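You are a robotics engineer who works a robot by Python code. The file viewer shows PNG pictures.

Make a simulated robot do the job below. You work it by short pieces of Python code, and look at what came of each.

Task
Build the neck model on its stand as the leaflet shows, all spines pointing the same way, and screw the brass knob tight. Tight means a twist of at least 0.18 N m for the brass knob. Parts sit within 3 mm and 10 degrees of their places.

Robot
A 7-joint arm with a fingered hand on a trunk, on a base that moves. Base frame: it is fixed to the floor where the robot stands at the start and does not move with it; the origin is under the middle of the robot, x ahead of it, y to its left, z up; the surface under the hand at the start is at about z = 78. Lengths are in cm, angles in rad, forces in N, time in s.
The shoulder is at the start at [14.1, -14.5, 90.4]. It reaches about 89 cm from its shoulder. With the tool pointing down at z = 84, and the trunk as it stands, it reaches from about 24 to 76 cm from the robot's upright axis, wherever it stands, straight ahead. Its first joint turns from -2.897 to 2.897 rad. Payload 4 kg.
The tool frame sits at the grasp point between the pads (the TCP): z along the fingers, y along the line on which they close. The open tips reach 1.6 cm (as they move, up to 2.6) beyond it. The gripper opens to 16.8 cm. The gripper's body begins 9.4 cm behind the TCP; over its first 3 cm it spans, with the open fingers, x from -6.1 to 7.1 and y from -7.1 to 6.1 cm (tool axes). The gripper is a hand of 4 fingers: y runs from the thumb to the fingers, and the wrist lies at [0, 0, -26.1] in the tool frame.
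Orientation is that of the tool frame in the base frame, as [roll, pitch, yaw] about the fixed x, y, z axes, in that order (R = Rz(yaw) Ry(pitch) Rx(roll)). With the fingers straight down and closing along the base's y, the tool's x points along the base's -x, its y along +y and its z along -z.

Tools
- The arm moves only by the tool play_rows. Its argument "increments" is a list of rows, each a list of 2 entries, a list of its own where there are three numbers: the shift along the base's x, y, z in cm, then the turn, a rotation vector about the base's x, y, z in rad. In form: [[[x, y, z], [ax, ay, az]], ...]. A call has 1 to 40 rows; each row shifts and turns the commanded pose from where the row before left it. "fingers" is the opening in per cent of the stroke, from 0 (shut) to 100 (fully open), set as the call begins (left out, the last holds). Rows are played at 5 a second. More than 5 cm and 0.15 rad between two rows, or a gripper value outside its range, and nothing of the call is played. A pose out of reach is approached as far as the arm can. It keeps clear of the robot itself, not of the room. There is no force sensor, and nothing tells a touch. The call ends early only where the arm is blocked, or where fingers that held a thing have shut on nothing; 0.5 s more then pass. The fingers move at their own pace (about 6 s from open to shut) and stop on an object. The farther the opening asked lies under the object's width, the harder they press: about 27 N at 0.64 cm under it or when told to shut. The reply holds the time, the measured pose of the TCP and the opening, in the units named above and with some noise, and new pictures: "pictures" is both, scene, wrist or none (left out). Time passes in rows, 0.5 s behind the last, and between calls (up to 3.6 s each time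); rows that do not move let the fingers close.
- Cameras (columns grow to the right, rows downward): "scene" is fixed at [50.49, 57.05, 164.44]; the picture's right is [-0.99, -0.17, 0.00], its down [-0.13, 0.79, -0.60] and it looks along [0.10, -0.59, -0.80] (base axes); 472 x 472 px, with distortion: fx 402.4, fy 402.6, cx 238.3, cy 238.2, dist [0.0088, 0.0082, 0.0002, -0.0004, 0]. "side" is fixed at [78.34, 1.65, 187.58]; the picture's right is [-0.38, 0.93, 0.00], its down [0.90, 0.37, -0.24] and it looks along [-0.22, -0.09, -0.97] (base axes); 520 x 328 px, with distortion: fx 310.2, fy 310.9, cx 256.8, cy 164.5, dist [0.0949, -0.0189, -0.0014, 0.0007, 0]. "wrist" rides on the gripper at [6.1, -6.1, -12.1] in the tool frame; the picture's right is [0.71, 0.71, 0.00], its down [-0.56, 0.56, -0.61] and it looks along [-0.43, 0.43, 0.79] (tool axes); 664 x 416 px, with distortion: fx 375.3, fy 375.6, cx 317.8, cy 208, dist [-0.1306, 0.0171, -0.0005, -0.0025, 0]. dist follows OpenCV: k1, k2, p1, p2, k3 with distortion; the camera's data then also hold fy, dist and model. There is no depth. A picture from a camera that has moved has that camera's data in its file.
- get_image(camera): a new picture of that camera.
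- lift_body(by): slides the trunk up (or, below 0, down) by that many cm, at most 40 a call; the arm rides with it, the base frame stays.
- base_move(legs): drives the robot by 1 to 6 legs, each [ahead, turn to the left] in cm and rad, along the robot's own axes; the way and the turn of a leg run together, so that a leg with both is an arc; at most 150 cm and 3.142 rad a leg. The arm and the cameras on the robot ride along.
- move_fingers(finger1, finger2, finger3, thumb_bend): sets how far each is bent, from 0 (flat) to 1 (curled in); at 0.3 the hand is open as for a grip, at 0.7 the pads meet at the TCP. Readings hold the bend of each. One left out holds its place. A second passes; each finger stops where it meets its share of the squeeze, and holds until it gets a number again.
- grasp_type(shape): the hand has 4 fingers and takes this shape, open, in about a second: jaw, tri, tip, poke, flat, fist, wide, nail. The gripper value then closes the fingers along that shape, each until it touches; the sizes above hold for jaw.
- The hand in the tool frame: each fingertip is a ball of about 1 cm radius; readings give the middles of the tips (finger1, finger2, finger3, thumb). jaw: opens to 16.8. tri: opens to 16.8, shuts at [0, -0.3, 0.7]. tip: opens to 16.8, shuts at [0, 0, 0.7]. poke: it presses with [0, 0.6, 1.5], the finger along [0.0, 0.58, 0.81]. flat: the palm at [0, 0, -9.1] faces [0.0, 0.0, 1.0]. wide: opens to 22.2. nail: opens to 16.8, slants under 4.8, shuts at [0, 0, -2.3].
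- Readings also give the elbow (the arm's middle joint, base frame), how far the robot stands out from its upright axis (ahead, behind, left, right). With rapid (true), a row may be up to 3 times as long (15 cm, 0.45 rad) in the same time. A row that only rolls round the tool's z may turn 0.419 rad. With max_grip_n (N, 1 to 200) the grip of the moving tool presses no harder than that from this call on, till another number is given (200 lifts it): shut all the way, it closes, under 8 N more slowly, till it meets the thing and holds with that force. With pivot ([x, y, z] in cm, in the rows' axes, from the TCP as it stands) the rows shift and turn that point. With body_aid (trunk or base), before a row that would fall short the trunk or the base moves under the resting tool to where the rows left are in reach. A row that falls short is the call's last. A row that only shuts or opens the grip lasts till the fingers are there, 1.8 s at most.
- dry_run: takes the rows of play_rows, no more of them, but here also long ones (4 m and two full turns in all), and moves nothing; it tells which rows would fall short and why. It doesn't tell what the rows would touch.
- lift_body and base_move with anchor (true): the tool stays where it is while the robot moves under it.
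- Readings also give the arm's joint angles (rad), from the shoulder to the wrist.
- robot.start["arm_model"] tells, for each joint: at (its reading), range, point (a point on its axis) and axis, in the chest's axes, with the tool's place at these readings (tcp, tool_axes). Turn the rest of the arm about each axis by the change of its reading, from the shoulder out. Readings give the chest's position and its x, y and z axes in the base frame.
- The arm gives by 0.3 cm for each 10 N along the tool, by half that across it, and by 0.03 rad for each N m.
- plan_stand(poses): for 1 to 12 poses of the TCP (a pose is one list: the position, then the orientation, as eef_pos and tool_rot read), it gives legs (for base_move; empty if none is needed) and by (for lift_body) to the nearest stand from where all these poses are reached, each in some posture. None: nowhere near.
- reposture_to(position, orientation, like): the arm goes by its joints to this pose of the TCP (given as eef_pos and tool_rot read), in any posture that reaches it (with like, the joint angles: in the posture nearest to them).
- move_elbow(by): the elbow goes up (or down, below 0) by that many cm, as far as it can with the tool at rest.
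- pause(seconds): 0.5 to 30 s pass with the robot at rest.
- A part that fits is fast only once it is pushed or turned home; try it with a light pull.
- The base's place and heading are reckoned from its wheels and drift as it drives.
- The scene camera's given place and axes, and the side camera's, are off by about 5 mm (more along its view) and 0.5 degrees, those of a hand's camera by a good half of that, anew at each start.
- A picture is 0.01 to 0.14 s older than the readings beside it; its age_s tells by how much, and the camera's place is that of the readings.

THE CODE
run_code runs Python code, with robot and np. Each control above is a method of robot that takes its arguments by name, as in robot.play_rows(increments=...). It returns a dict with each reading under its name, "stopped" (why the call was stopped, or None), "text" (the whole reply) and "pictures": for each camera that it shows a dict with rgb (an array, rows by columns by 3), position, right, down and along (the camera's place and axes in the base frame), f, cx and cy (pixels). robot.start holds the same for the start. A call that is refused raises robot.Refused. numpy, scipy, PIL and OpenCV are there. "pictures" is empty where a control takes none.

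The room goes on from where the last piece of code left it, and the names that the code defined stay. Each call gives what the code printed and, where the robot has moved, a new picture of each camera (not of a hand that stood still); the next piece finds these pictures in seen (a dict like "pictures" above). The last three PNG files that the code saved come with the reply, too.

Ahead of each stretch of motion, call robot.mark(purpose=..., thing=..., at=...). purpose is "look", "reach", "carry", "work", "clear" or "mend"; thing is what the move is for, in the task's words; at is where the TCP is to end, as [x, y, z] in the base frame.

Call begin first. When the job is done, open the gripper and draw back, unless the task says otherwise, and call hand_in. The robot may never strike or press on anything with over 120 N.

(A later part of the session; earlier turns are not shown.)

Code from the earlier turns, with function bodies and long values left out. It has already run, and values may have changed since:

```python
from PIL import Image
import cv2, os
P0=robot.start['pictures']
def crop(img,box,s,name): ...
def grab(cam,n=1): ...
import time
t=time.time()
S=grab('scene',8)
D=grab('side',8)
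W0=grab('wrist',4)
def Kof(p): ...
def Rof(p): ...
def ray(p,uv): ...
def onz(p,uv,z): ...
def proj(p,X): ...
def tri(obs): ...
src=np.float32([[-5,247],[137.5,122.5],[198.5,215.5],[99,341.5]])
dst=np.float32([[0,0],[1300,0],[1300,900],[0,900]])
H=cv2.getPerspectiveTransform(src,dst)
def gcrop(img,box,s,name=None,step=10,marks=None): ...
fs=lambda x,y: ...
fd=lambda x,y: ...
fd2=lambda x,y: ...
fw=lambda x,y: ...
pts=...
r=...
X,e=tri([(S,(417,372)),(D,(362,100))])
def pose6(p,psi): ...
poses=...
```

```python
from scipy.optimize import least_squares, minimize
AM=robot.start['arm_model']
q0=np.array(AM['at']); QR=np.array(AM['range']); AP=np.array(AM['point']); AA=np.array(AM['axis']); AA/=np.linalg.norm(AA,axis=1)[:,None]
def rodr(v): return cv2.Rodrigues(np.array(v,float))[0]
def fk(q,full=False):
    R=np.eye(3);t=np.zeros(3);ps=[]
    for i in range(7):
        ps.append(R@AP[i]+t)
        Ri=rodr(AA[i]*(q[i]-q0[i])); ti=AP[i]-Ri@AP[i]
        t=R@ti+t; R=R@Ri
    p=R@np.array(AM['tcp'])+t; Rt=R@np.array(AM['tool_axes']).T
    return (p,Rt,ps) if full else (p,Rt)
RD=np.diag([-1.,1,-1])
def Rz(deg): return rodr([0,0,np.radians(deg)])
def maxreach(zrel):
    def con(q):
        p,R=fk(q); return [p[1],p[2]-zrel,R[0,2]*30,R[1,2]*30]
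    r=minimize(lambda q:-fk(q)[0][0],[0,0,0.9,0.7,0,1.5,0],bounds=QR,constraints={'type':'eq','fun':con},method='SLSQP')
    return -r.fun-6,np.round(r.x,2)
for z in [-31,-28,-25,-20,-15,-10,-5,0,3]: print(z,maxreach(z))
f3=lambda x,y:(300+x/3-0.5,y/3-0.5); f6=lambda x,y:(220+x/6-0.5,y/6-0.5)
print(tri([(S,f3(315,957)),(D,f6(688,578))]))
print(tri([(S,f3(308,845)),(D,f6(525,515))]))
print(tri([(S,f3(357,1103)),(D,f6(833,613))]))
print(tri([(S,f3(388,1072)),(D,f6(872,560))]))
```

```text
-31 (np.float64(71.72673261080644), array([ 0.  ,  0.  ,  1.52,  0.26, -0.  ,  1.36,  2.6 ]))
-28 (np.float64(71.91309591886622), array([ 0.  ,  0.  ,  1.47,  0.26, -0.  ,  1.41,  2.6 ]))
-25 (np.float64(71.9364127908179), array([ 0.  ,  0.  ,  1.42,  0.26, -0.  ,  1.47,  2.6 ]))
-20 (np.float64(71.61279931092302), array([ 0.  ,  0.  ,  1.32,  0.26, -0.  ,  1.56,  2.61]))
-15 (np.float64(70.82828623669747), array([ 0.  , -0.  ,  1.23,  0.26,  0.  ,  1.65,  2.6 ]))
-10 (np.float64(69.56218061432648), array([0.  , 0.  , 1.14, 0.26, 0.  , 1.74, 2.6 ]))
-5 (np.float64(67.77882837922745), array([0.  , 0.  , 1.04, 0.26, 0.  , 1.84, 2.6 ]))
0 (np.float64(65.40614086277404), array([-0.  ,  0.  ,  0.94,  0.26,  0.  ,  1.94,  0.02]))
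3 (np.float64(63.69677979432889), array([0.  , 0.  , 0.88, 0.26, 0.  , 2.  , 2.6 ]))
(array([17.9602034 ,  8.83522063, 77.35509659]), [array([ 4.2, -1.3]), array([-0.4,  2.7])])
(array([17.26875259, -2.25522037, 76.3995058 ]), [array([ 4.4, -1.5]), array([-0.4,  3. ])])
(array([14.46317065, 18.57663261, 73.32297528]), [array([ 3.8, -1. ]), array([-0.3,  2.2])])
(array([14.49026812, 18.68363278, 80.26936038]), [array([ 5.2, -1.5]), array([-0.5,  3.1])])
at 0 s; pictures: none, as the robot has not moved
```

```python
LOG=[]
def rec(r,tag,cams=('wrist',)):
    e={'tag':tag,'r':{k:v for k,v in r.items() if k not in('pictures','arm_model')}}
    for c in cams:
        e[c]=r['pictures'][c] if c in r.get('pictures',{}) else robot.get_image(camera=c)['pictures'][c]
    LOG.append(e); return e
LOG.append({'tag':'start','r':{k:v for k,v in robot.start.items() if k not in('pictures','arm_model')},**P0})
robot.mark(purpose='reach',thing='first white disc',at=[51.8,35.6,79.7])
r=robot.lift_body(by=11.5); print(r['text']); e=rec(r,'lift',('wrist','scene','side'))
Image.fromarray(e['wrist']['rgb']).save('a.png')
if not r['stopped']:
    r=robot.base_move(legs=[[12,0]]); print(r['text']); e=rec(r,'base',('wrist','scene','side'))
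print({k:v for k,v in e['wrist'].items() if k!='rgb'})
```

```text
time: 1.8
eef_pos: [41.32, -10.01, 113.77]
tool_rot: [-3.141, 0.0, 3.14]
grip_width: 16.79
shape: jaw
bend: [0.3, 0.3, 0.3, 0.3]
fingertips: [[9.34, -0.04, 0.73], [0.0, 9.34, 0.73], [-9.3, -0.04, 0.67], [0.03, -9.29, 0.66]]
joint angles: [1.059, -1.073, -0.141, 1.714, -0.578, 1.569, -0.981]
elbow: [13.61, -14.45, 136.2]
trunk travel left (down, up): [-58.3, 0.7]
robot x, y, heading: [-0.04, 0.01, 0.002]
stands out: [51.8, 25.5, 26.7, 26.7]
chest position: [-0.11, 0.05, 109.75]
chest axes: [[1.0, 0.0, 0.0001], [0.0, 1.0, 0.0], [-0.0001, 0.0, 1.0]]
time: 3.3
eef_pos: [53.26, -9.93, 113.73]
tool_rot: [-3.141, 0.0, 3.14]
grip_width: 16.79
shape: jaw
bend: [0.3, 0.3, 0.3, 0.3]
fingertips: [[9.34, -0.04, 0.73], [0.0, 9.34, 0.73], [-9.3, -0.04, 0.67], [0.03, -9.29, 0.66]]
joint angles: [1.059, -1.073, -0.141, 1.712, -0.576, 1.569, -0.981]
elbow: [25.97, -14.46, 136.23]
trunk travel left (down, up): [-58.3, 0.7]
robot x, y, heading: [11.97, 0.21, -0.001]
stands out: [51.9, 25.5, 26.7, 26.7]
chest position: [11.79, 0.08, 109.81]
chest axes: [[1.0, 0.0006, -0.0006], [-0.0006, 1.0, 0.0], [0.0006, 0.0, 1.0]]
{'position': array([ 47.11, -16.14, 125.83]), 'right': array([-7.073e-01,  7.069e-01,  1.000e-04]), 'down': array([0.5579, 0.5582, 0.6141]), 'along': array([ 0.4341,  0.4344, -0.7892]), 'f': 375.3, 'cx': 317.8, 'cy': 208.0, 'fy': 375.6, 'dist': array([-0.1306,  0.0171, -0.0005, -0.0025,  0.    ]), 'model': 'radial', 'age_s': 0.033}
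at 3 s; pictures: scene, wrist, side, a.png
```

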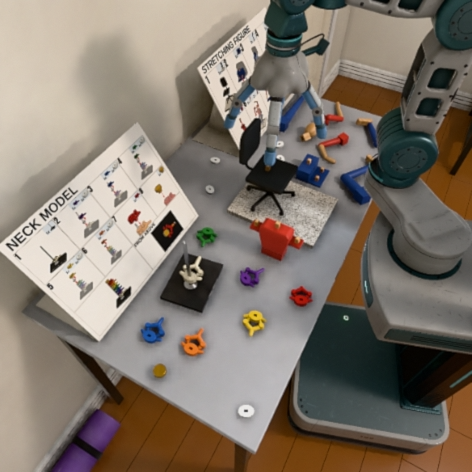

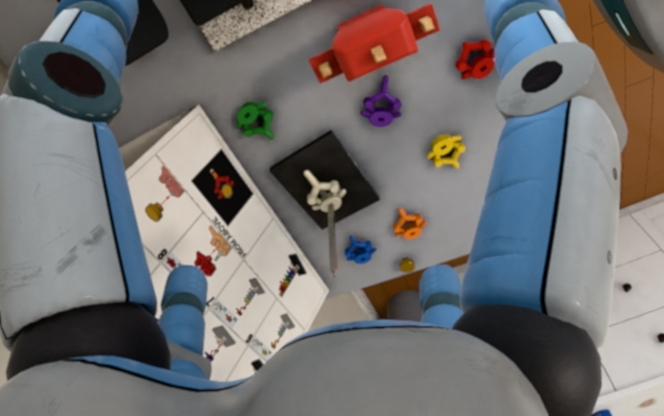

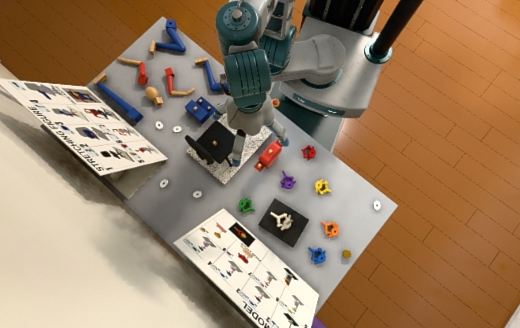

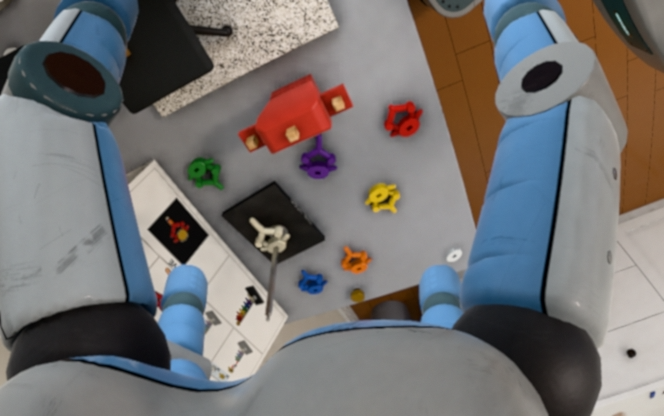

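```python
Rt0=np.array(AM['tool_axes']).T
U,_,Vt=np.linalg.svd(Rt0); Rt0=U@Vt
def orth(R):
    U,_,Vt=np.linalg.svd(R); return U@Vt
RC_N=orth(Rof(P0['wrist']))@Rt0      # rows: cam axes in tool frame
print(np.round(RC_N,4))
TC_N=np.array([6.08,-6.08,-12.09])
def toolpose(p):
    R=orth(Rof(p)).T@RC_N
    return np.array(p['position'])-R@TC_N,R
def psi_of(R): return np.degrees(np.arctan2(-R[1,0],-R[0,0]))
CMD={'p':toolpose(LOG[-1]['wrist'])[0],'psi':0.0}
print(CMD,psi_of(toolpose(LOG[-1]['wrist'])[1]))
def rows_for(wps,vmax=4.0,wmax=0.14,blend=4.0,ease=True,start=None):
    # wps: list of (x,y,z,psi); rounded corners, eased ends
    st=np.r_[CMD['p'],CMD['psi']] if start is None else np.array(start,float)
    W=[st]+[np.array(w,float) for w in wps]
    sc=np.array([1/vmax]*3+[np.radians(1)/wmax])
    L=lambda d:max(np.linalg.norm(d[:3])/vmax,abs(d[3])*sc[3])
    pts=[W[0]]
    for i in range(1,len(W)-1):
        a,b,c=W[i-1],W[i],W[i+1]
        la,lc=np.linalg.norm((a-b)[:3]),np.linalg.norm((c-b)[:3])
        fa=min(0.5,blend/max(la,1e-6)); fc=min(0.5,blend/max(lc,1e-6))
        A=b+(a-b)*fa; C=b+(c-b)*fc
        for t in np.linspace(0,1,12): pts.append((1-t)**2*A+2*t*(1-t)*b+t*t*C)
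    pts.append(W[-1]); pts=np.array(pts)
    s=np.r_[0,np.cumsum([L(d) for d in np.diff(pts,axis=0)])]
    T=s[-1]
    if T<1e-9: return [[[0,0,0],[0,0,0]]]
    n=1
    while True:
        v=np.ones(n)
        if ease:
            for i in range(n): v[i]=min(1,0.4*(i+1),0.35*(n-i))
        if v.sum()>=T: break
        n+=1
    u=np.r_[0,np.cumsum(v)]*T/v.sum()
    Q=np.array([np.interp(u,s,pts[:,k]) for k in range(4)]).T
    return [[[float(x) for x in d[:3]],[0.0,0.0,float(np.radians(d[3]))]] for d in np.diff(Q,axis=0)]
def show(r,e=None):
    s='t=%.1f eef=%s w=%s q=%s'%(r['time'],np.round(r['eef_pos'],2),r['grip_width'],np.round(r['joint angles'],2))
    if e is not None:
        p,R=toolpose(e['wrist']); s+='\n  cam-tcp=%s psi=%.2f tilt=%s cmd=%s %.1f'%(np.round(p,2),psi_of(R),np.round(np.degrees(R[:2,2]),2),np.round(CMD['p'],2),CMD['psi'])
    s+=' trunk=%s'%(r['trunk travel left (down, up)'],)
    if r['stopped']: s+='\n  STOPPED '+str(r['stopped'])+'\n'+r['text']
    print(s)
def go(wps,tag='',fingers=None,grip=None,hold=0,**kw):
    rows=rows_for(wps,**kw)+[[[0,0,0],[0,0,0]]]*hold
    assert len(rows)<=40,len(rows)
    a={'increments':rows,'pictures':'wrist'}
    if fingers is not None: a['fingers']=fingers
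    if grip is not None: a['max_grip_n']=grip
    r=robot.play_rows(**a)
    CMD['p']=np.array(wps[-1][:3],float); CMD['psi']=float(wps[-1][3])
    e=rec(r,tag); e['cmd']=np.r_[CMD['p'],CMD['psi']]; show(r,e)
    if r['stopped']: raise RuntimeError('stopped')
    return e
def dry(wps,**kw):
    print(robot.dry_run(increments=rows_for(wps,**kw))['text'])
dry([(52.7,4,107,3),(51.8,35.6,88,9.6),(51.8,35.6,79.6,9.6)])
e=go([(52.7,4,106,3)],'way1'); Image.fromarray(e['wrist']['rgb']).save('a.png')
e=go([(51.8,35.6,88,9.6)],'d1above',fingers=40)
print(e['r']['text'])
```

```text
[[ 7.066e-01  7.076e-01  3.000e-04]
 [-5.583e-01  5.578e-01 -6.142e-01]
 [-4.347e-01  4.338e-01  7.892e-01]]
{'p': array([ 53.18053293, -10.05143713, 113.73955203]), 'psi': 0.0} 0.05447231445207311
every row is in reach
fingertips at the last pose, as now bent (base frame): [[42.6, 34.2, 79.0], [50.2, 44.9, 79.0], [60.9, 37.3, 79.0], [53.3, 26.6, 79.0]]
t=4.8 eef=[ 52.73   4.18 106.12] w=16.79 q=[ 0.27 -0.7  -0.44  2.23  0.01  1.34 -1.2 ]
  cam-tcp=[ 52.83   4.07 106.13] psi=3.11 tilt=[0.08 0.  ] cmd=[ 52.7   4.  106. ] 3.0 trunk=[-58.3, 0.7]
t=7.5 eef=[51.64 35.81 87.95] w=6.66 q=[-0.36 -0.66  0.38  2.02 -0.    0.74 -0.72]
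  cam-tcp=[51.74 35.65 88.09] psi=9.51 tilt=[-0.05  0.13] cmd=[51.8 35.6 88. ] 9.6 trunk=[-58.3, 0.7]
time: 7.5
eef_pos: [51.64, 35.81, 87.95]
tool_rot: [3.141, -0.002, -2.979]
grip_width: 6.66
shape: jaw
bend: [0.54, 0.54, 0.54, 0.54]
fingertips: [[4.33, 0.06, 0.73], [-0.02, 4.15, 0.7], [-4.32, -0.07, 0.72], [0.01, -4.35, 0.63]]
joint angles: [-0.358, -0.658, 0.382, 2.021, -0.003, 0.738, -0.717]
elbow: [40.15, 17.04, 132.74]
joints allow a turn about the tool's z of: [4.014, -2.269]
trunk travel left (down, up): [-58.3, 0.7]
robot x, y, heading: [11.94, 0.21, -0.001]
stands out: [48.5, 25.5, 44.2, 26.7]
chest position: [11.82, -0.01, 109.89]
chest axes: [[1.0, 0.0006, 0.0001], [-0.0006, 1.0, -0.0001], [-0.0001, 0.0001, 1.0]]
at 7 s; pictures: scene, wrist, side, a.png
```

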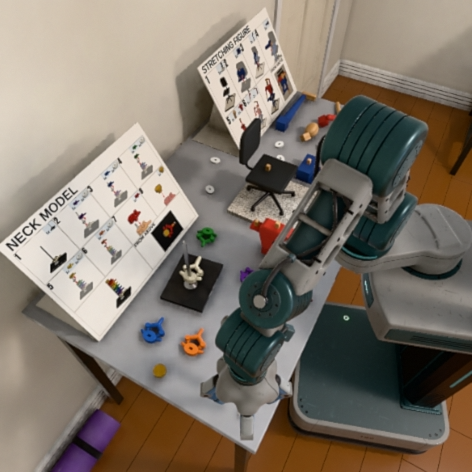

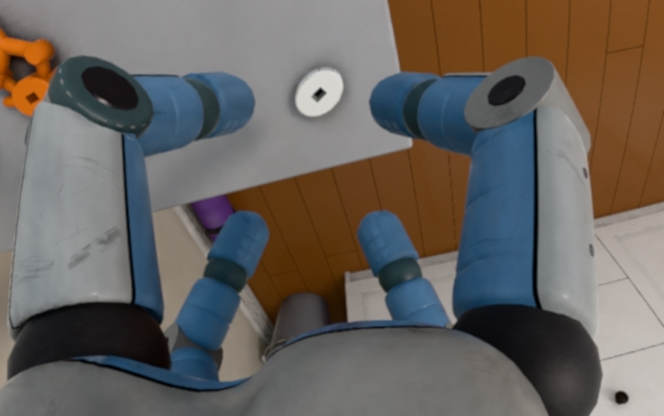

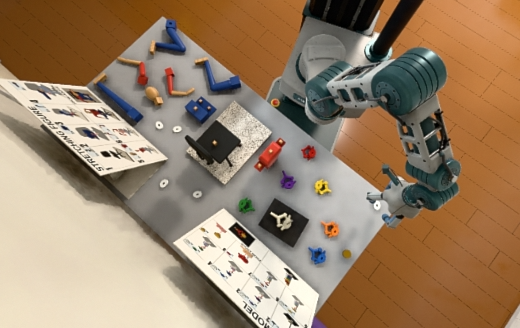

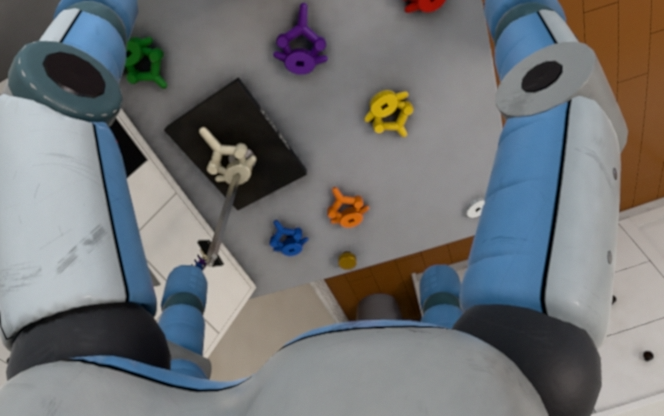

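```python
e=LOG[-1]; w=e['wrist']
def toolcam(p,tc=None,rc=None):
    tc=TC_N if tc is None else tc; rc=RC_N if rc is None else rc
    q=dict(p); q['position']=tc; q['right'],q['down'],q['along']=rc; return q
def sphere_outline(cam,c,r,n=24):
    o=np.array(cam['position']); d=np.array(c)-o; L=np.linalg.norm(d); d/=L
    a=np.cross(d,[0,0,1.]); a/=np.linalg.norm(a); b=np.cross(d,a)
    rr=r*np.sqrt(1-r*r/L/L); cc=o+d*(L-r*r/L)
    t=np.linspace(0,2*np.pi,n,endpoint=False)
    return proj(cam,cc+rr*(np.outer(np.cos(t),a)+np.outer(np.sin(t),b)))
tcw=toolcam(w)
mk=np.vstack([sphere_outline(tcw,c,0.92) for c in e['r']['fingertips']])
gcrop(w['rgb'],(170,50,470,290),4,'a.png',step=20,marks=mk)
gcrop(w['rgb'],(285,58,355,128),14,'b.png')
gcrop(LOG[-2]['wrist']['rgb'],(160,70,420,290),5,'c.png')
```

```text
at 7 s; pictures: a.png, b.png, c.png
```

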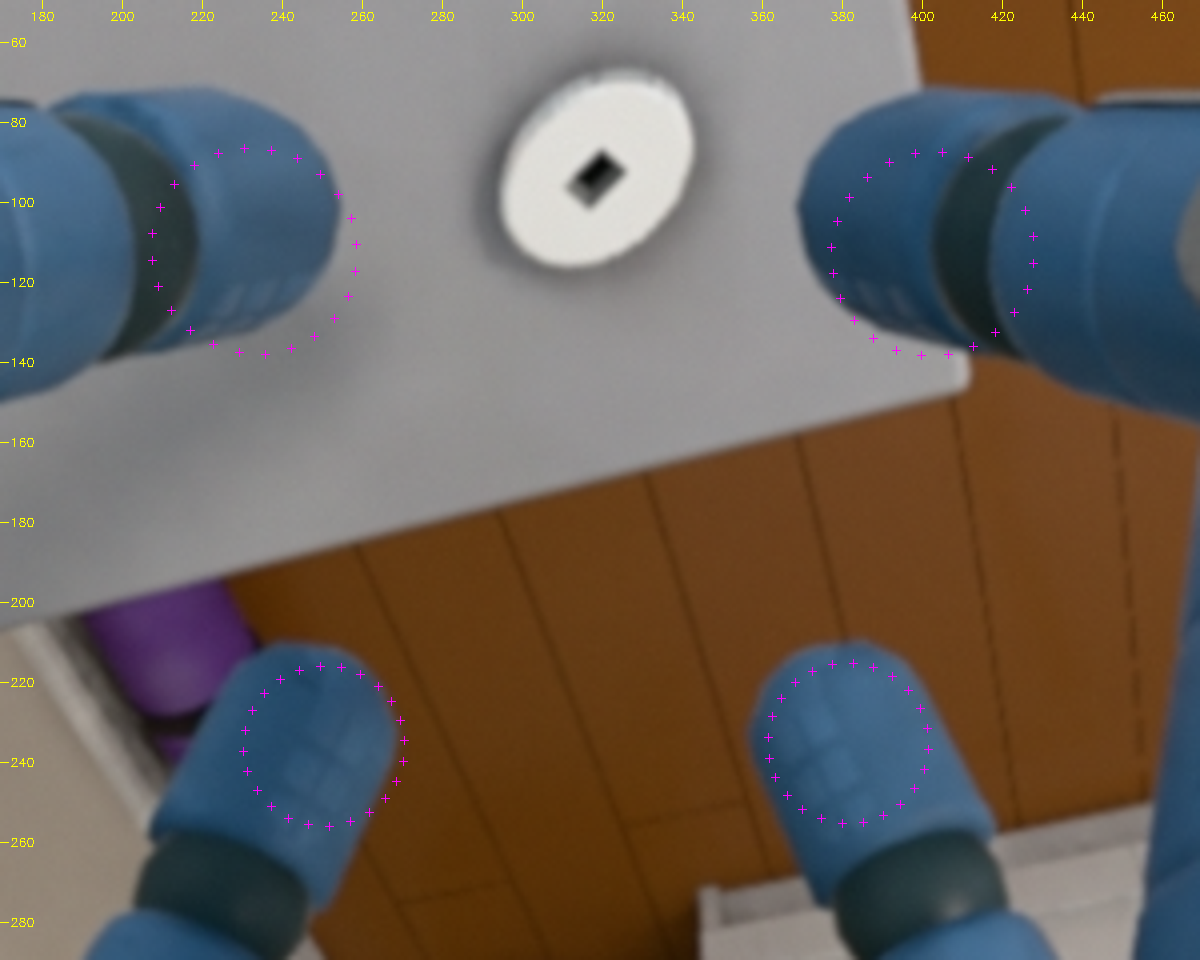

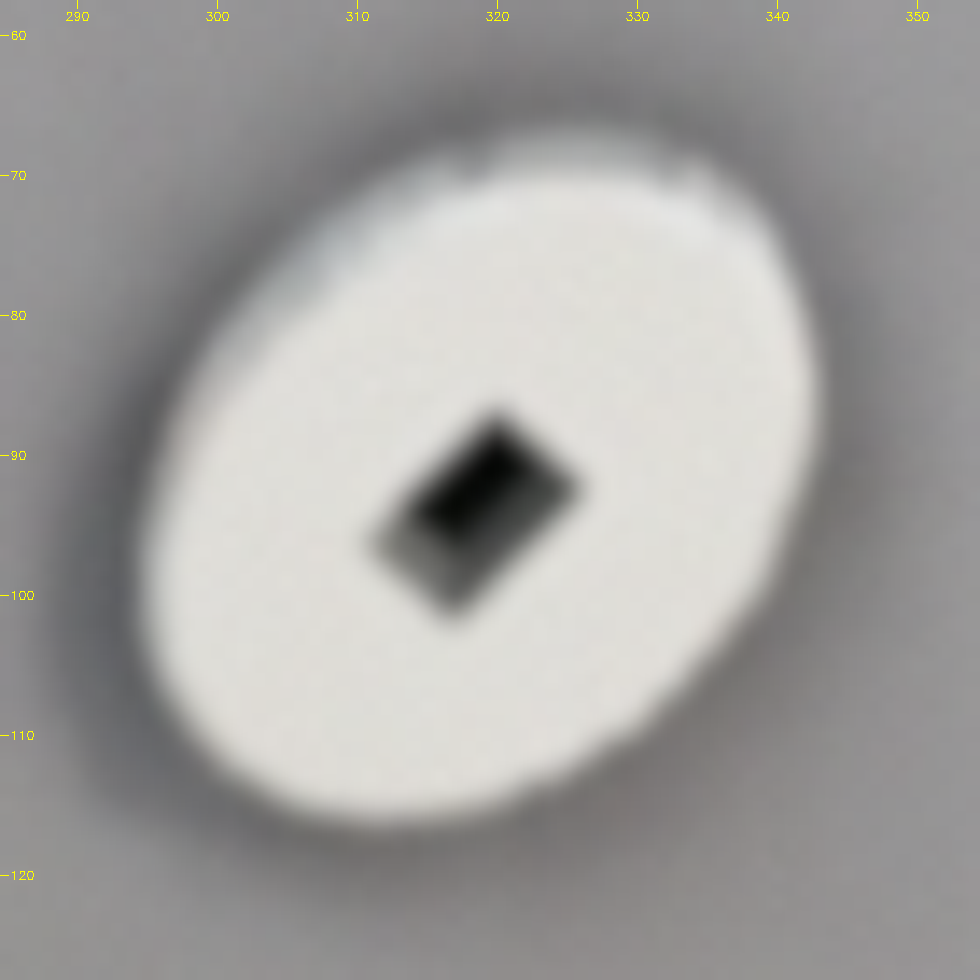

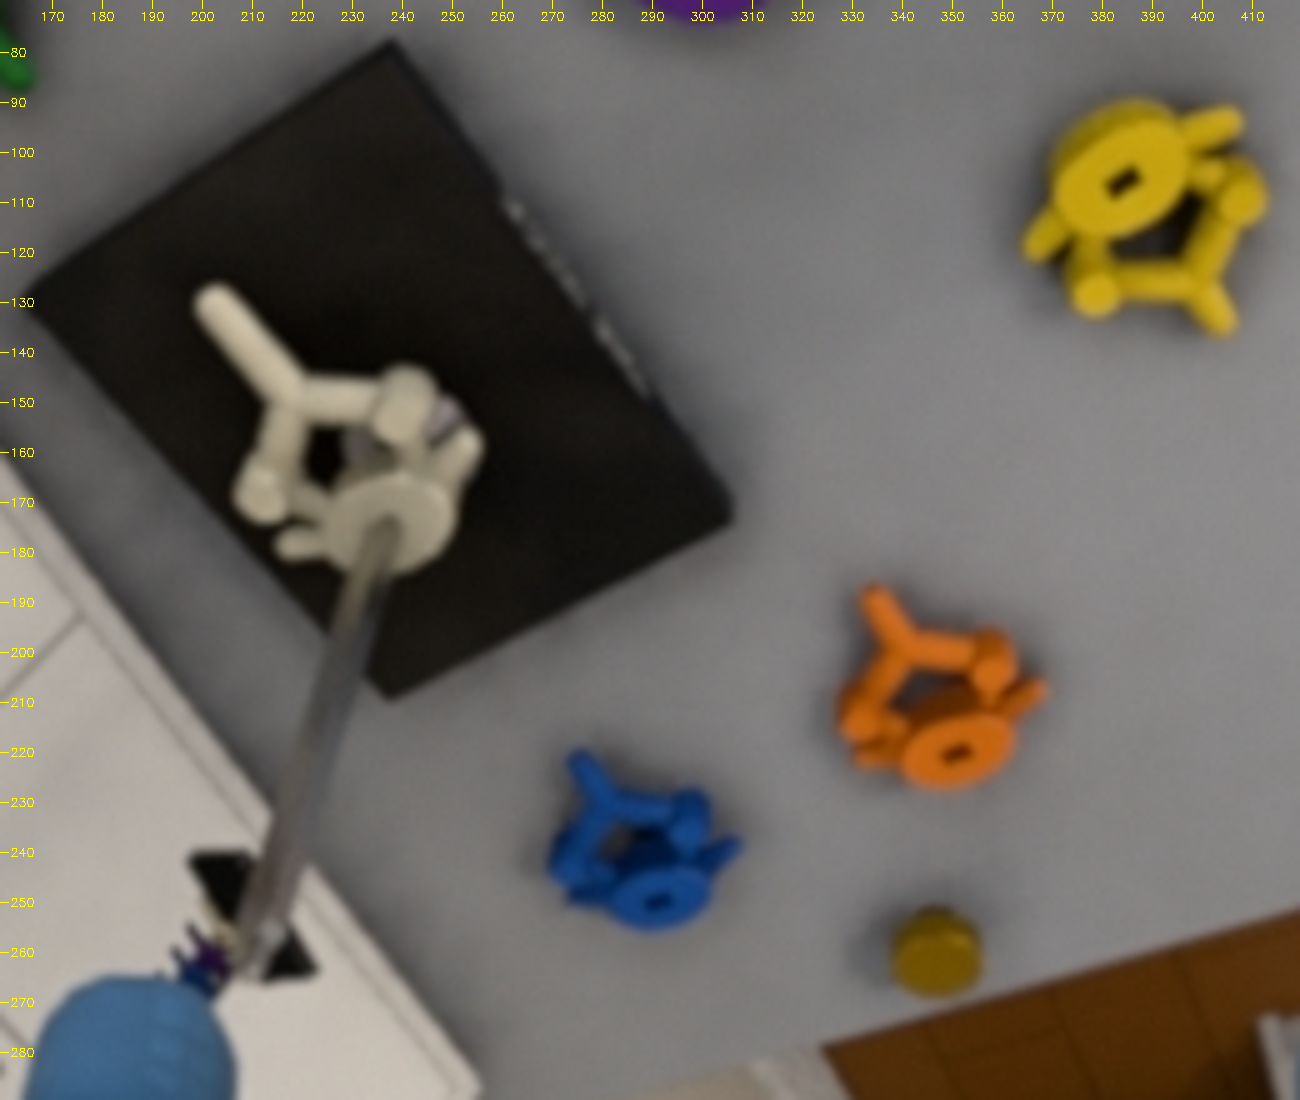

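```python
from scipy import ndimage as ndi
def darkcent(img,uv,R=6,search=5):
    g=img.astype(float).max(2)
    gs=ndi.gaussian_filter(g,R/4)-ndi.gaussian_filter(g,R/1.5)
    u,v=int(round(uv[0])),int(round(uv[1]))
    if u-search-R<0 or v-search-R<0 or u+search+R>=g.shape[1] or v+search+R>=g.shape[0]: return None
    sub=gs[v-search:v+search+1,u-search:u+search+1]; j,i=np.unravel_index(sub.argmin(),sub.shape); u+=i-search; v+=j-search
    yy,xx=np.mgrid[-R:R+1,-R:R+1]; sub=g[v-R:v+R+1,u-R:u+R+1]; m=xx**2+yy**2<=R*R
    bg=np.median(sub[m&(xx**2+yy**2>=(R-1.5)**2)]); lo=sub[R-1:R+2,R-1:R+2].min()
    wt=np.clip((bg-sub)/(bg-lo+1e-6)-0.2,0,0.5)*m
    lab,_=ndi.label(wt>0); wt=wt*(lab==lab[R,R])
    if wt.sum()==0: return None
    return np.array([u+(wt*xx).sum()/wt.sum(),v+(wt*yy).sum()/wt.sum()])
X0={k:tri(pts[k])[0] for k in ['purple','red','yellow','green','blue','orange','d1','d2','d3']}
X0['d4']=np.array([52.76,-40.8,78.2]);X0['d5']=np.array([53.9,-47.5,78.3])
tiles=[];cand=[]
for i,e in enumerate(LOG):
    for k,X in X0.items():
        w=e['wrist']
        if (X-w['position'])@w['along']<5: continue
        c=(X-w['position'])@Rof(w).T
        if abs(c[0]/c[2])>1 or abs(c[1]/c[2])>0.65: continue
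        uv=proj(w,X); sc=375/c[2]
        m=darkcent(w['rgb'],uv,R=max(3,int(sc*0.7)),search=max(3,int(sc*0.6)))
        if m is None: continue
        a=gcrop(np.pad(w['rgb'],((30,30),(30,30),(0,0))),(m[0]+10,m[1]+10,round(m[0]+10)+40,round(m[1]+10)+40),4,step=0,marks=m+30)
        cv2.putText(a,'%d:%d %s'%(len(cand),i,k),(2,12),0,0.45,(0,255,255),1); tiles.append(a); cand.append((i,k,m))
def sheet(tiles,n,name):
    while len(tiles)%n: tiles=tiles+[tiles[0]*0]
    Image.fromarray(np.vstack([np.hstack(tiles[i:i+n]) for i in range(0,len(tiles),n)])).save(name)
sheet(tiles,8,'a.png')
gcrop(LOG[2]['wrist']['rgb'],(290,160,380,290),9,'b.png')
gcrop(LOG[1]['wrist']['rgb'],(230,205,320,335),9,'c.png')
```

```text
at 7 s; pictures: a.png, b.png, c.png
```

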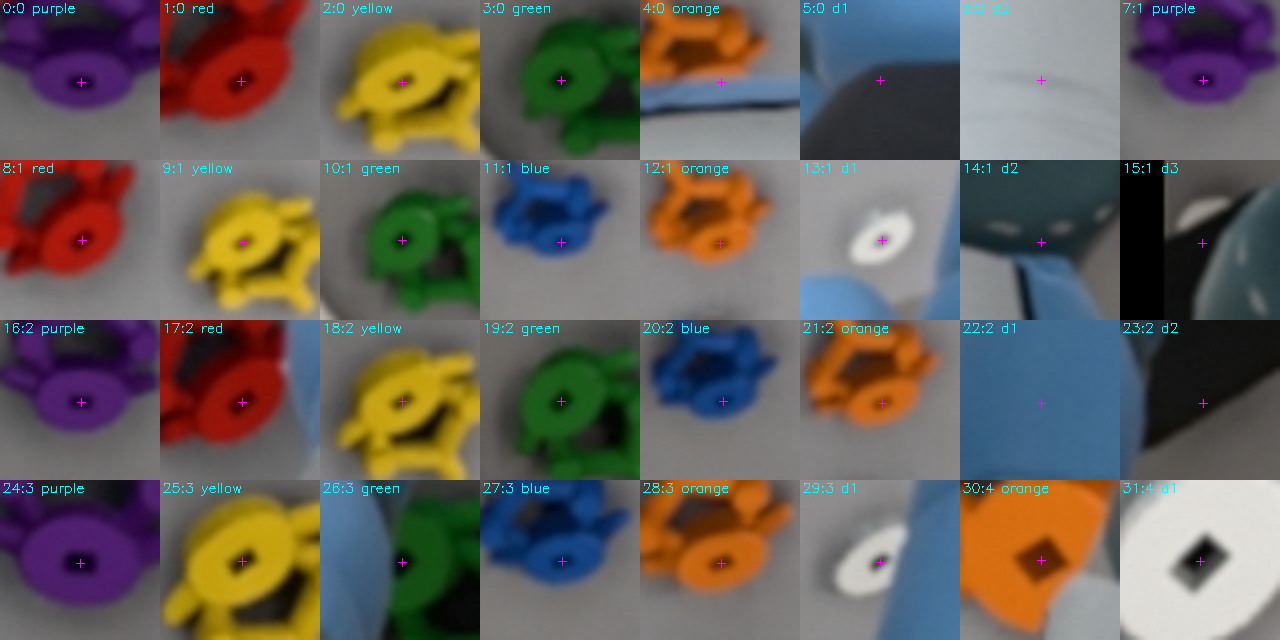

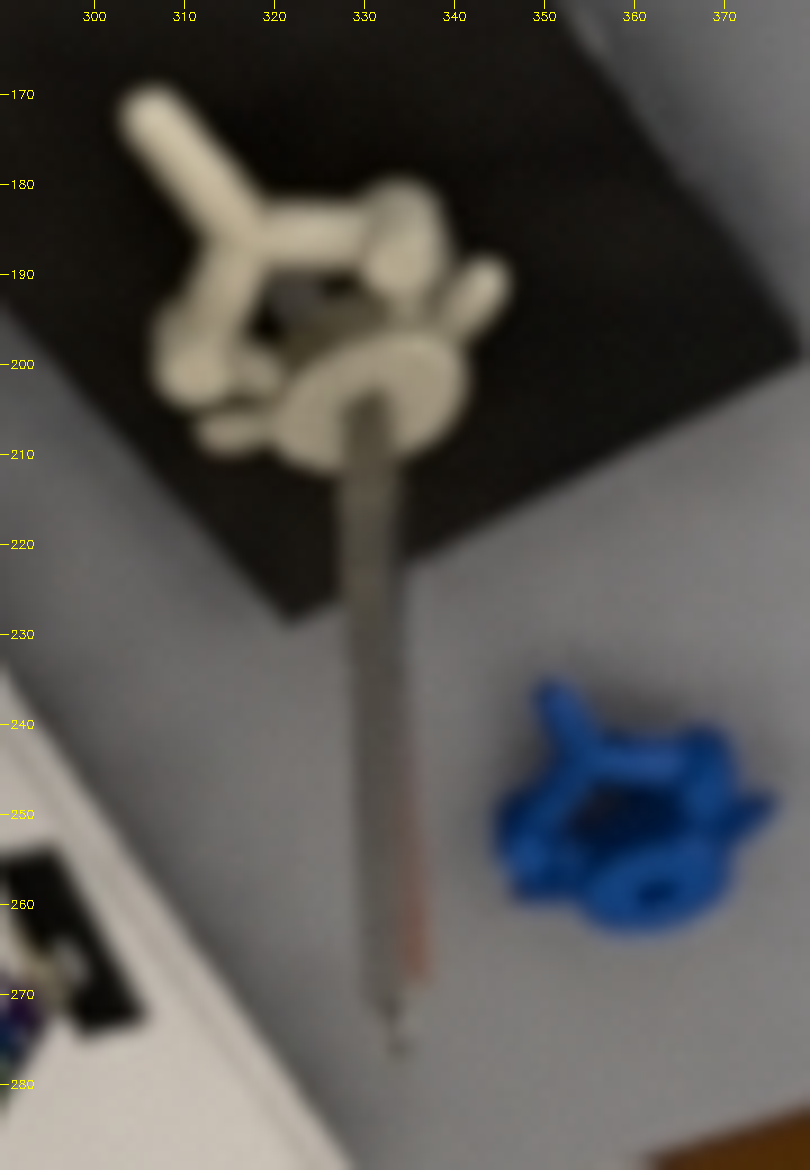

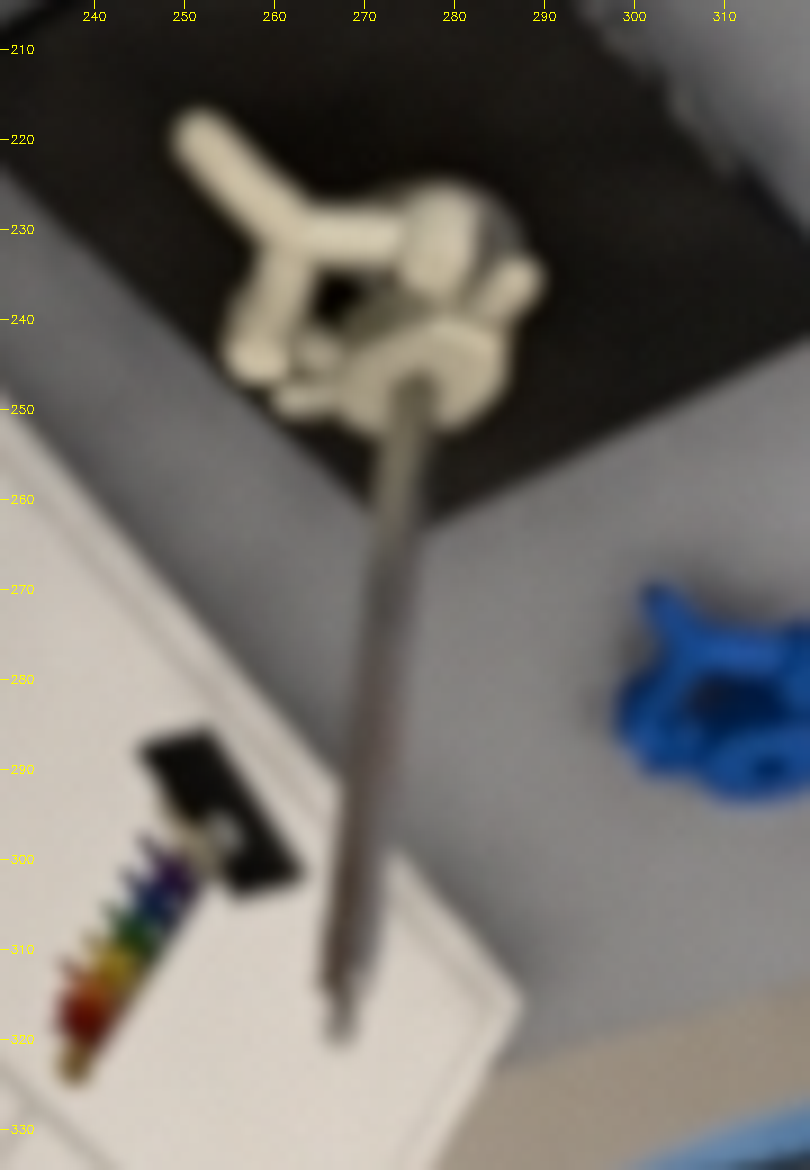

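```python
bad={4,5,6,14,15,22,23,26}
OBS=[(c[0],c[1],np.array(c[2]),0.3) for j,c in enumerate(cand) if j not in bad]
OBS=[o for o in OBS if not(o[0]==4 and o[1]=='d1')]+[(4,'d1',np.array([318.3,94.3]),0.3)]
fixed={'purple':(fs(577,390),fd(647,274)),'red':(fs(856,497),fd(759,114)),'yellow':(fs(627,577),fd(793,275)),'green':(fs(388,153),fd(411,368)),'blue':(fs(96,678),fd(808,641)),'orange':(fs(305,742),fd(873,508)),'d1':(fs(580,1054),fd(1085,377)),'d2':((209.5,188.5),fd2(645,806)),'d3':((215,159.5),fd2(444,740)),'d4':((280,157.8),fd2(523,415)),'d5':((278.7,143.5),fd2(415,391))}
for k,(a,b) in fixed.items():
    for nm,p,uv in(('scene',S,a),('side',D,b)):
        m=darkcent(p['rgb'],uv,R=3,search=1)
        if m is None or np.linalg.norm(m-uv)>0.8: m=np.array(uv)
        OBS.append((nm,k,m,0.3))
OBS+=[(1,'tip',np.array([267.3,319.5]),0.7),(2,'tip',np.array([333.8,275.8]),0.7),('scene','tip',np.array([183.2,240.8]),0.7),('side','tip',np.array([291.6,220.1]),0.7),(3,'tip',np.array([208.5,264.5]),1.5)]
OBS+=[(1,'t1',np.array([275.8,246.8]),0.5),(2,'t1',np.array([330.3,204.2]),0.5),(3,'t1',np.array([237,174.3]),0.5),(0,'t1',np.array(fw(519,742)),0.7),('scene','t1',np.array([189,274.8]),0.7)]
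def sk(p,dt,dr):
    q=dict(p); q['position']=np.array(p['position'])+dt; R=orth(Rof(p))@rodr(dr).T; q['right'],q['down'],q['along']=R; return q
CAL={'he':np.zeros(6),'scene':np.zeros(6),'side':np.zeros(6),'base':np.zeros(3),'view':{}}
def wcam(w,he=None,dv=None):
    he=CAL['he'] if he is None else he
    p,R=toolpose(w)
    if dv is not None: p=p+dv[:3]; R=rodr(dv[3:])@R
    q=dict(w); q['position']=p+R@(TC_N+he[:3]); q['right'],q['down'],q['along']=RC_N@rodr(he[3:]).T@R.T; return q
def tcam(he=None):
    he=CAL['he'] if he is None else he
    return toolcam(P0['wrist'],TC_N+he[:3],RC_N@rodr(he[3:]).T)
HEPRI=[np.zeros(6),np.array([.25,.25,.25,.005,.005,.005])]
def BA(extra=None,sv=(0.05,0.001),verbose=True):
    names=sorted({o[1] for o in OBS}); views=sorted({o[0] for o in OBS if isinstance(o[0],int)})
    def getc(v): return LOG[v]['wrist'] if isinstance(v,int) else P0[v]
    Xi=[tri([(getc(o[0]),o[2]) for o in OBS if o[1]==n])[0] for n in names]
    x0=np.r_[np.zeros(21+6*len(views)),np.ravel(Xi)]
    grp={v:[o for o in OBS if o[0]==v] for v in views+['scene','side']}
    def unpack(x): return x[:6],x[6:12],x[12:18],x[18:21],dict(zip(views,x[21:21+6*len(views)].reshape(-1,6))),dict(zip(names,x[21+6*len(views):].reshape(-1,3)))
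    def res(x,ret=False):
        he,sc,sd,b,V,X=unpack(x); out=[];det=[]
        for v,os_ in grp.items():
            if v=='scene': c=sk(P0[v],sc[:3],sc[3:])
            elif v=='side': c=sk(P0[v],sd[:3],sd[3:])
            else:
                dv=V[v].copy()
                if v<2: dv[:2]+=b[:2]; dv[5]+=b[2]
                c=wcam(LOG[v]['wrist'],he,dv)
            d=proj(c,[X[o[1]] for o in os_]).reshape(-1,2)-np.array([o[2] for o in os_])
            out.append((d/np.array([o[3] for o in os_])[:,None]).ravel()); det+=[(v,o[1],np.round(dd,2)) for o,dd in zip(os_,d)]
        if ret: return det
        out+=[(he-HEPRI[0])/HEPRI[1],sc/([.6]*3+[.009]*3),sd/([.6]*3+[.009]*3),b/[.3,.3,.005]]+[V[v]/([sv[0]]*3+[sv[1]]*3) for v in views]
        ds=[X[k][2] for k in ['d1','d2','d3','d4','d5']]; out.append((np.array(ds)-np.mean(ds))/0.02)
        out.append((X['tip'][:2]-X['t1'][:2])/0.02)
        if extra: out.append(extra(X))
        return np.concatenate(out)
    s=least_squares(res,x0,loss='soft_l1',f_scale=2,x_scale='jac')
    he,sc,sd,b,V,X=unpack(s.x); CAL.update(he=he,scene=sc,side=sd,base=b,view=V,X=X)
    sg=np.sqrt(np.diag(np.linalg.inv(s.jac.T@s.jac))); SG=unpack(sg)
    if verbose:
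        print('he',np.round(he,4),'+-',np.round(SG[0],4));print('scene',np.round(sc,4),'side',np.round(sd,4),'base',np.round(b,4))
        for n in names: print(n,np.round(X[n],2),np.round(SG[5][n],2))
        det=res(s.x,True); print('rms',np.sqrt(np.mean([d[2]**2 for d in det])),[d for d in det if np.abs(d[2]).max()>0.7])
        print('viewrms',np.round(np.sqrt(np.mean(np.array(list(V.values()))**2,0)),4))
    return X
X=BA()
```

```text
he [ 0.0124  0.1337  0.0333 -0.0034 -0.0019 -0.0014] +- [0.2277 0.2339 0.2242 0.0017 0.0029 0.0024]
scene [-0.0573 -0.2766  0.2794 -0.0023  0.0097 -0.0093] side [-0.0861 -0.2513 -0.0947  0.0038 -0.002  -0.0076] base [-1.108e-01  5.050e-02  1.000e-04]
blue [75.2  23.47 79.53] [0.27 0.27 0.27]
d1 [51.45 35.55 78.75] [0.25 0.25 0.27]
d2 [ 71.05 -23.74  78.76] [0.31 0.32 0.27]
d3 [ 71.82 -36.31  78.76] [0.33 0.35 0.27]
d4 [ 51.82 -40.57  78.75] [0.32 0.35 0.27]
d5 [ 52.87 -47.33  78.75] [0.34 0.37 0.27]
green [68.36 -7.91 79.47] [0.28 0.26 0.27]
orange [65.36 24.88 79.45] [0.26 0.25 0.25]
purple [56.16  5.13 79.44] [0.26 0.25 0.26]
red [42.15  8.79 79.43] [0.25 0.24 0.26]
t1 [69.1   8.74 82.86] [0.26 0.26 0.27]
tip [69.1   8.74 96.59] [0.26 0.26 0.25]
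yellow [52.41 14.65 79.46] [0.25 0.24 0.26]
rms 0.1466287829861518 [(3, 'tip', array([ 0.72, -0.36]))]
viewrms [0.0195 0.0374 0.0436 0.0007 0.0004 0.0001]
at 7 s; pictures: none, as the robot has not moved
```

```python
def edge_pts(g,P,N,rng=5,sign=1):
    ts=np.arange(-rng,rng+.01,0.25); out=[];st=[]
    for p,n in zip(P,N):
        v=ndi.map_coordinates(g,[p[1]+ts*n[1],p[0]+ts*n[0]],order=1,mode='nearest')
        d=-sign*ndi.gaussian_filter1d(v,2.5,order=1)*4 if sign else np.abs(ndi.gaussian_filter1d(v,2.5,order=1)*4)
        i=int(np.argmax(d[1:-1]))+1; den=d[i-1]-2*d[i]+d[i+1]; o=0.5*(d[i-1]-d[i+1])/den if den<0 else 0
        out.append(p+n*(ts[i]+0.25*np.clip(o,-1,1))); st.append(d[i])
    return np.array(out),np.array(st)
w=LOG[4]['wrist']; img=w['rgb'].astype(float)
g=img[...,2]-img[...,0]
cs=[(396,101,(100,260)),(381,234,(160,330)),(246,234,(200,370)),(227,101,(-80,80))]
EP=[]
for cx,cy,(a,b) in cs:
    t=np.radians(np.linspace(a,b,20)); N=np.c_[np.cos(t),np.sin(t)]
    EP.append(edge_pts(g,np.array([cx,cy])+N*(28 if cy<150 else 24),N,8)[0])
ft=np.array(LOG[4]['r']['fingertips'])
def res(x):
    he=CAL['he'].copy(); he[:3]=x[:3]; c=tcam(he); out=[]
    for f,P in zip(ft,EP):
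        u=np.r_[f[:2],0]/np.linalg.norm(f[:2]); C=f+u*x[3]+[0,0,x[4]]
        d=ray(c,P); v=C-c['position']; out.append((np.linalg.norm(np.cross(d,v),axis=1)-x[5])/0.05)
    return np.r_[np.concatenate(out),x[:3]/0.25,x[3:5]/0.25]
s=least_squares(res,[0,0,0,0,0,1]); print(np.round(s.x,3),np.std(s.fun)*0.05)
c=wcam(w); z=X['d1'][2]
hc=onz(c,[(320.1,86.4),(326.2,92.4),(316.8,102.3),(310.5,96.3)],z); print(hc,np.linalg.norm(hc-np.roll(hc,1,0),axis=1))
print(proj(c,[hc[2]-[0,0,t] for t in(0,.6,.7,.8,.9)]))
t=np.radians(np.arange(0,360,10)); N=np.c_[np.cos(t),np.sin(t)]
P,st=edge_pts(img.mean(2),np.array([318.5,93.5])+N*23,N,7)
Q=onz(c,P,z)[:,:2]; el=cv2.fitEllipse((Q*100).astype(np.float32)); print(el)
def ell(x,y,z,ang,a,b,n=48):
    t=np.linspace(0,2*np.pi,n,endpoint=False); return np.c_[a*np.cos(t),b*np.sin(t),0*t]@Rz(ang).T+[x,y,z]
mk=np.vstack([proj(c,ell(el[0][0]/100,el[0][1]/100,zz,el[2],el[1][0]/200,el[1][1]/200)) for zz in(z,z-0.8)])
gcrop(w['rgb'],(285,58,355,128),14,'b.png',marks=mk)
```

```text
[-0.056  0.294  0.04   0.118 -0.04   1.059] 0.04108537510039097
[[51.08076889 35.21126707 78.75409009]
 [50.99966183 35.71871043 78.75409009]
 [51.81221086 35.90157228 78.75409009]
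 [51.89663044 35.37794641 78.75409009]] [0.83271368 0.51388434 0.83287117 0.53038733]
[[316.8        102.3       ]
 [316.78720939  98.50480313]
 [316.78511331  97.88838534]
 [316.78302726  97.27644204]
 [316.78095121  96.66892607]]
((5139.744140625, 3547.76513671875), (247.99864196777344, 322.0651550292969), 103.05427551269531)
at 7 s; pictures: b.png
```

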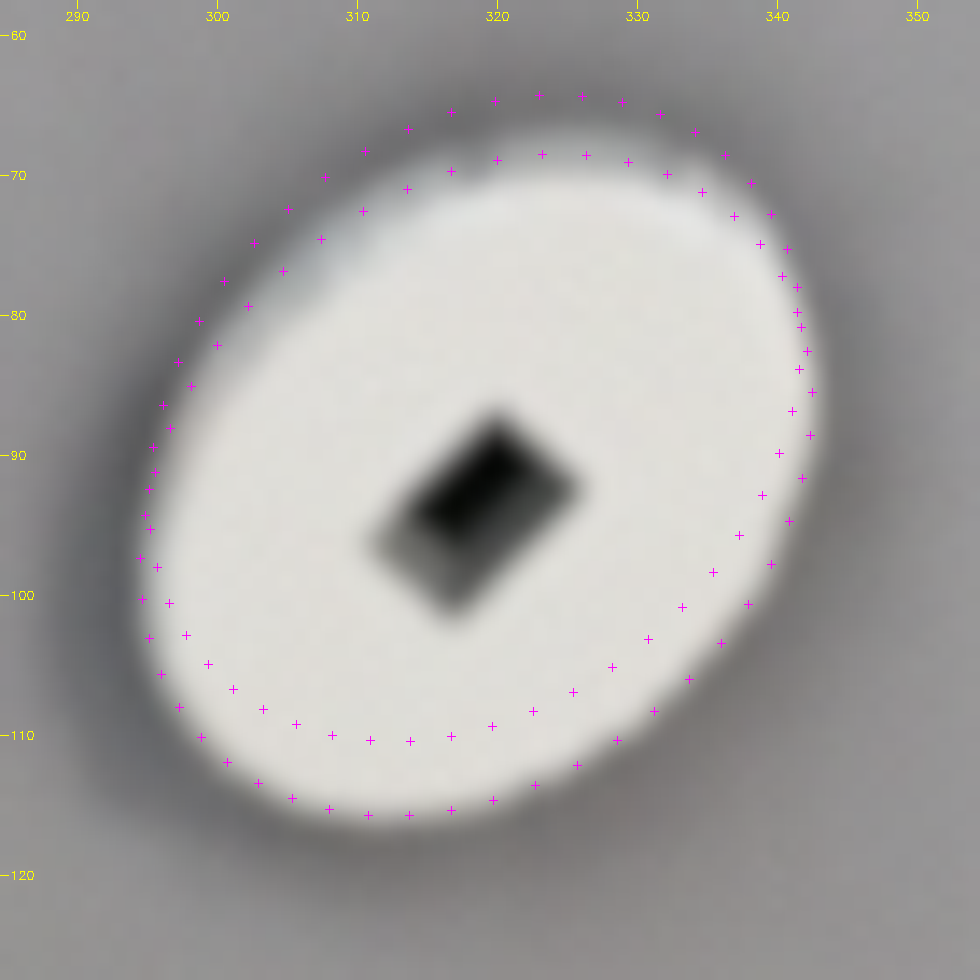

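```python
HEPRI=[np.r_[-0.056,0.294,0.04,CAL['he'][3:]],np.array([.06,.06,.12,.003,.003,.003])]
X=BA()
def fit_top(cam,z,c0,a,b,chan=None,rng=4,sign=1,name=None,free=False,usehole=True,mask=None,hole=(0.415,0.26)):
    # fit top ellipse (far rim) and slot; c0=(x,y,ang) in cam's frame of reference, plane z
    img=cam['rgb'].astype(float); g=img.mean(2) if chan is None else chan(img)
    x=np.array(c0,float); o=np.array(cam['position'])
    for it in range(4):
        E=ell(x[0],x[1],z,x[2],a,b,60); P=proj(cam,E); T=np.roll(P,-1,0)-np.roll(P,1,0); N=np.c_[T[:,1],-T[:,0]]; N/=np.linalg.norm(N,axis=1)[:,None]
        N*=np.sign(((P-P.mean(0))*N).sum(1))[:,None]
        Q,st=edge_pts(g,P,N,rng if it<2 else 2,sign)
        T3=np.roll(E,-1,0)-np.roll(E,1,0); n3=np.c_[T3[:,1],-T3[:,0]]; n3/=np.linalg.norm(n3,axis=1)[:,None]
        v=(E-o)[:,:2]; far=(n3*v).sum(1)/np.linalg.norm(v,axis=1)>-0.05
        ok=far&(st>0.35*np.percentile(st[far],80)); Q=Q[ok]; Qz=onz(cam,Q,z)[:,:2]
        H=[];HN=[];ID=[]
        for k,(nx,ny) in enumerate([(1,0),(-1,0),(0,1),(0,-1)]):
            for s_ in np.linspace(-.55,.55,4 if nx else 7):
                l=np.array([nx*hole[0]+abs(ny)*s_*hole[0],ny*hole[1]+abs(nx)*s_*hole[1],0]); p=Rz(x[2])@l+[x[0],x[1],z]
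                pp=proj(cam,[p,p+Rz(x[2])@[nx*.01,ny*.01,0]]); d=pp[1]-pp[0]; H.append(pp[0]);HN.append(d/np.linalg.norm(d));ID.append((nx,ny))
        HQ,hs=edge_pts(img.max(2),np.array(H),np.array(HN),3 if it<2 else 1.5,-1); Hz=onz(cam,HQ,z)[:,:2]; ID=np.array(ID)
        def res(y):
            R=Rz(y[2])[:2,:2]; l=(Qz-y[:2])@R; aa,bb=a*y[3],b*y[3]
            f=np.sqrt((l[:,0]/aa)**2+(l[:,1]/bb)**2); gr=np.sqrt((l[:,0]/aa**2)**2+(l[:,1]/bb**2)**2)/f
            h=(Hz-y[:2])@R; rh=(h*ID).sum(1)-np.abs(ID)@y[4:6]
            return np.r_[(f-1)/gr,rh*(1 if usehole else 0.01),(y[3]-1)*(0.3 if free else 5)]
        s=least_squares(res,np.r_[x,1,hole],loss='cauchy',f_scale=0.05 if it<2 else 0.02); x=s.x[:3]
    if name is not None:
        hc=np.array([[sx*s.x[4],sy*s.x[5],0] for sx in(1,-1) for sy in(1,-1)])@Rz(x[2]).T+[x[0],x[1],z]
        P=proj(cam,np.vstack([ell(x[0],x[1],z,x[2],a*s.x[3],b*s.x[3],24),hc])); m=P.mean(0)
        gcrop(cam['rgb'],(m[0]-90,m[1]-75,m[0]+90,m[1]+75),5,name,marks=P,step=20)
    return s.x,np.median(np.abs(s.fun))
c=wcam(LOG[4]['wrist'])
f,err=fit_top(c,X['d1'][2],(*X['d1'][:2],12.5),1.6,1.2,free=True,name='a.png'); print(np.round(f,3),err)
e=go([(f[0],f[1],83,f[2]),(f[0],f[1],79.9,f[2])],'d1down',fingers=28,vmax=2.5)
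c=wcam(e['wrist']); f2,err=fit_top(c,X['d1'][2],f[:3],1.6,1.2,free=True,name='b.png'); print(np.round(f2,3),err)
print(e['r']['fingertips'])
```

```text
he [-0.055   0.2987  0.0476 -0.0037 -0.0022 -0.0021] +- [0.0596 0.0596 0.1167 0.0015 0.0022 0.0019]
scene [-0.0612 -0.1318  0.2971 -0.0018  0.0094 -0.0086] side [-0.0649 -0.1712 -0.1111  0.0049 -0.0024 -0.0071] base [-1.143e-01  4.180e-02  1.000e-04]
blue [75.25 23.67 79.53] [0.13 0.11 0.18]
d1 [51.49 35.74 78.75] [0.1  0.1  0.18]
d2 [ 71.13 -23.53  78.75] [0.17 0.19 0.18]
d3 [ 71.9  -36.1   78.75] [0.19 0.22 0.18]
d4 [ 51.92 -40.36  78.75] [0.2  0.23 0.18]
d5 [ 52.97 -47.11  78.75] [0.21 0.26 0.18]
green [68.43 -7.71 79.46] [0.14 0.1  0.18]
orange [65.41 25.08 79.44] [0.11 0.1  0.15]
purple [56.22  5.32 79.43] [0.11 0.09 0.17]
red [42.21  8.97 79.42] [0.1  0.1  0.17]
t1 [69.15  8.93 82.86] [0.12 0.11 0.19]
tip [69.15  8.93 96.58] [0.12 0.11 0.16]
yellow [52.47 14.84 79.45] [0.1  0.09 0.17]
rms 0.1444169311403618 [(3, 'tip', array([ 0.72, -0.34]))]
viewrms [0.0188 0.0372 0.0439 0.0007 0.0004 0.0001]
[51.485 35.737  8.67   0.978  0.405  0.252] 0.006230732295439873
t=9.0 eef=[51.28 35.87 80.04] w=4.7 q=[-0.37 -0.65  0.61  2.03 -0.    0.51 -0.7 ]
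  cam-tcp=[51.35 35.79 79.88] psi=9.01 tilt=[-0.15  0.12] cmd=[51.49 35.74 79.9 ] 8.7 trunk=[-58.3, 0.7]
[51.311 35.587  5.851  0.97   0.408  0.255] 0.005824885872567374
[[3.34, 0.0, 0.65], [-0.12, 3.24, 0.59], [-3.38, 0.04, 0.7], [-0.01, -3.25, 0.75]]
at 9 s; pictures: scene, wrist, side, a.png, b.png
```

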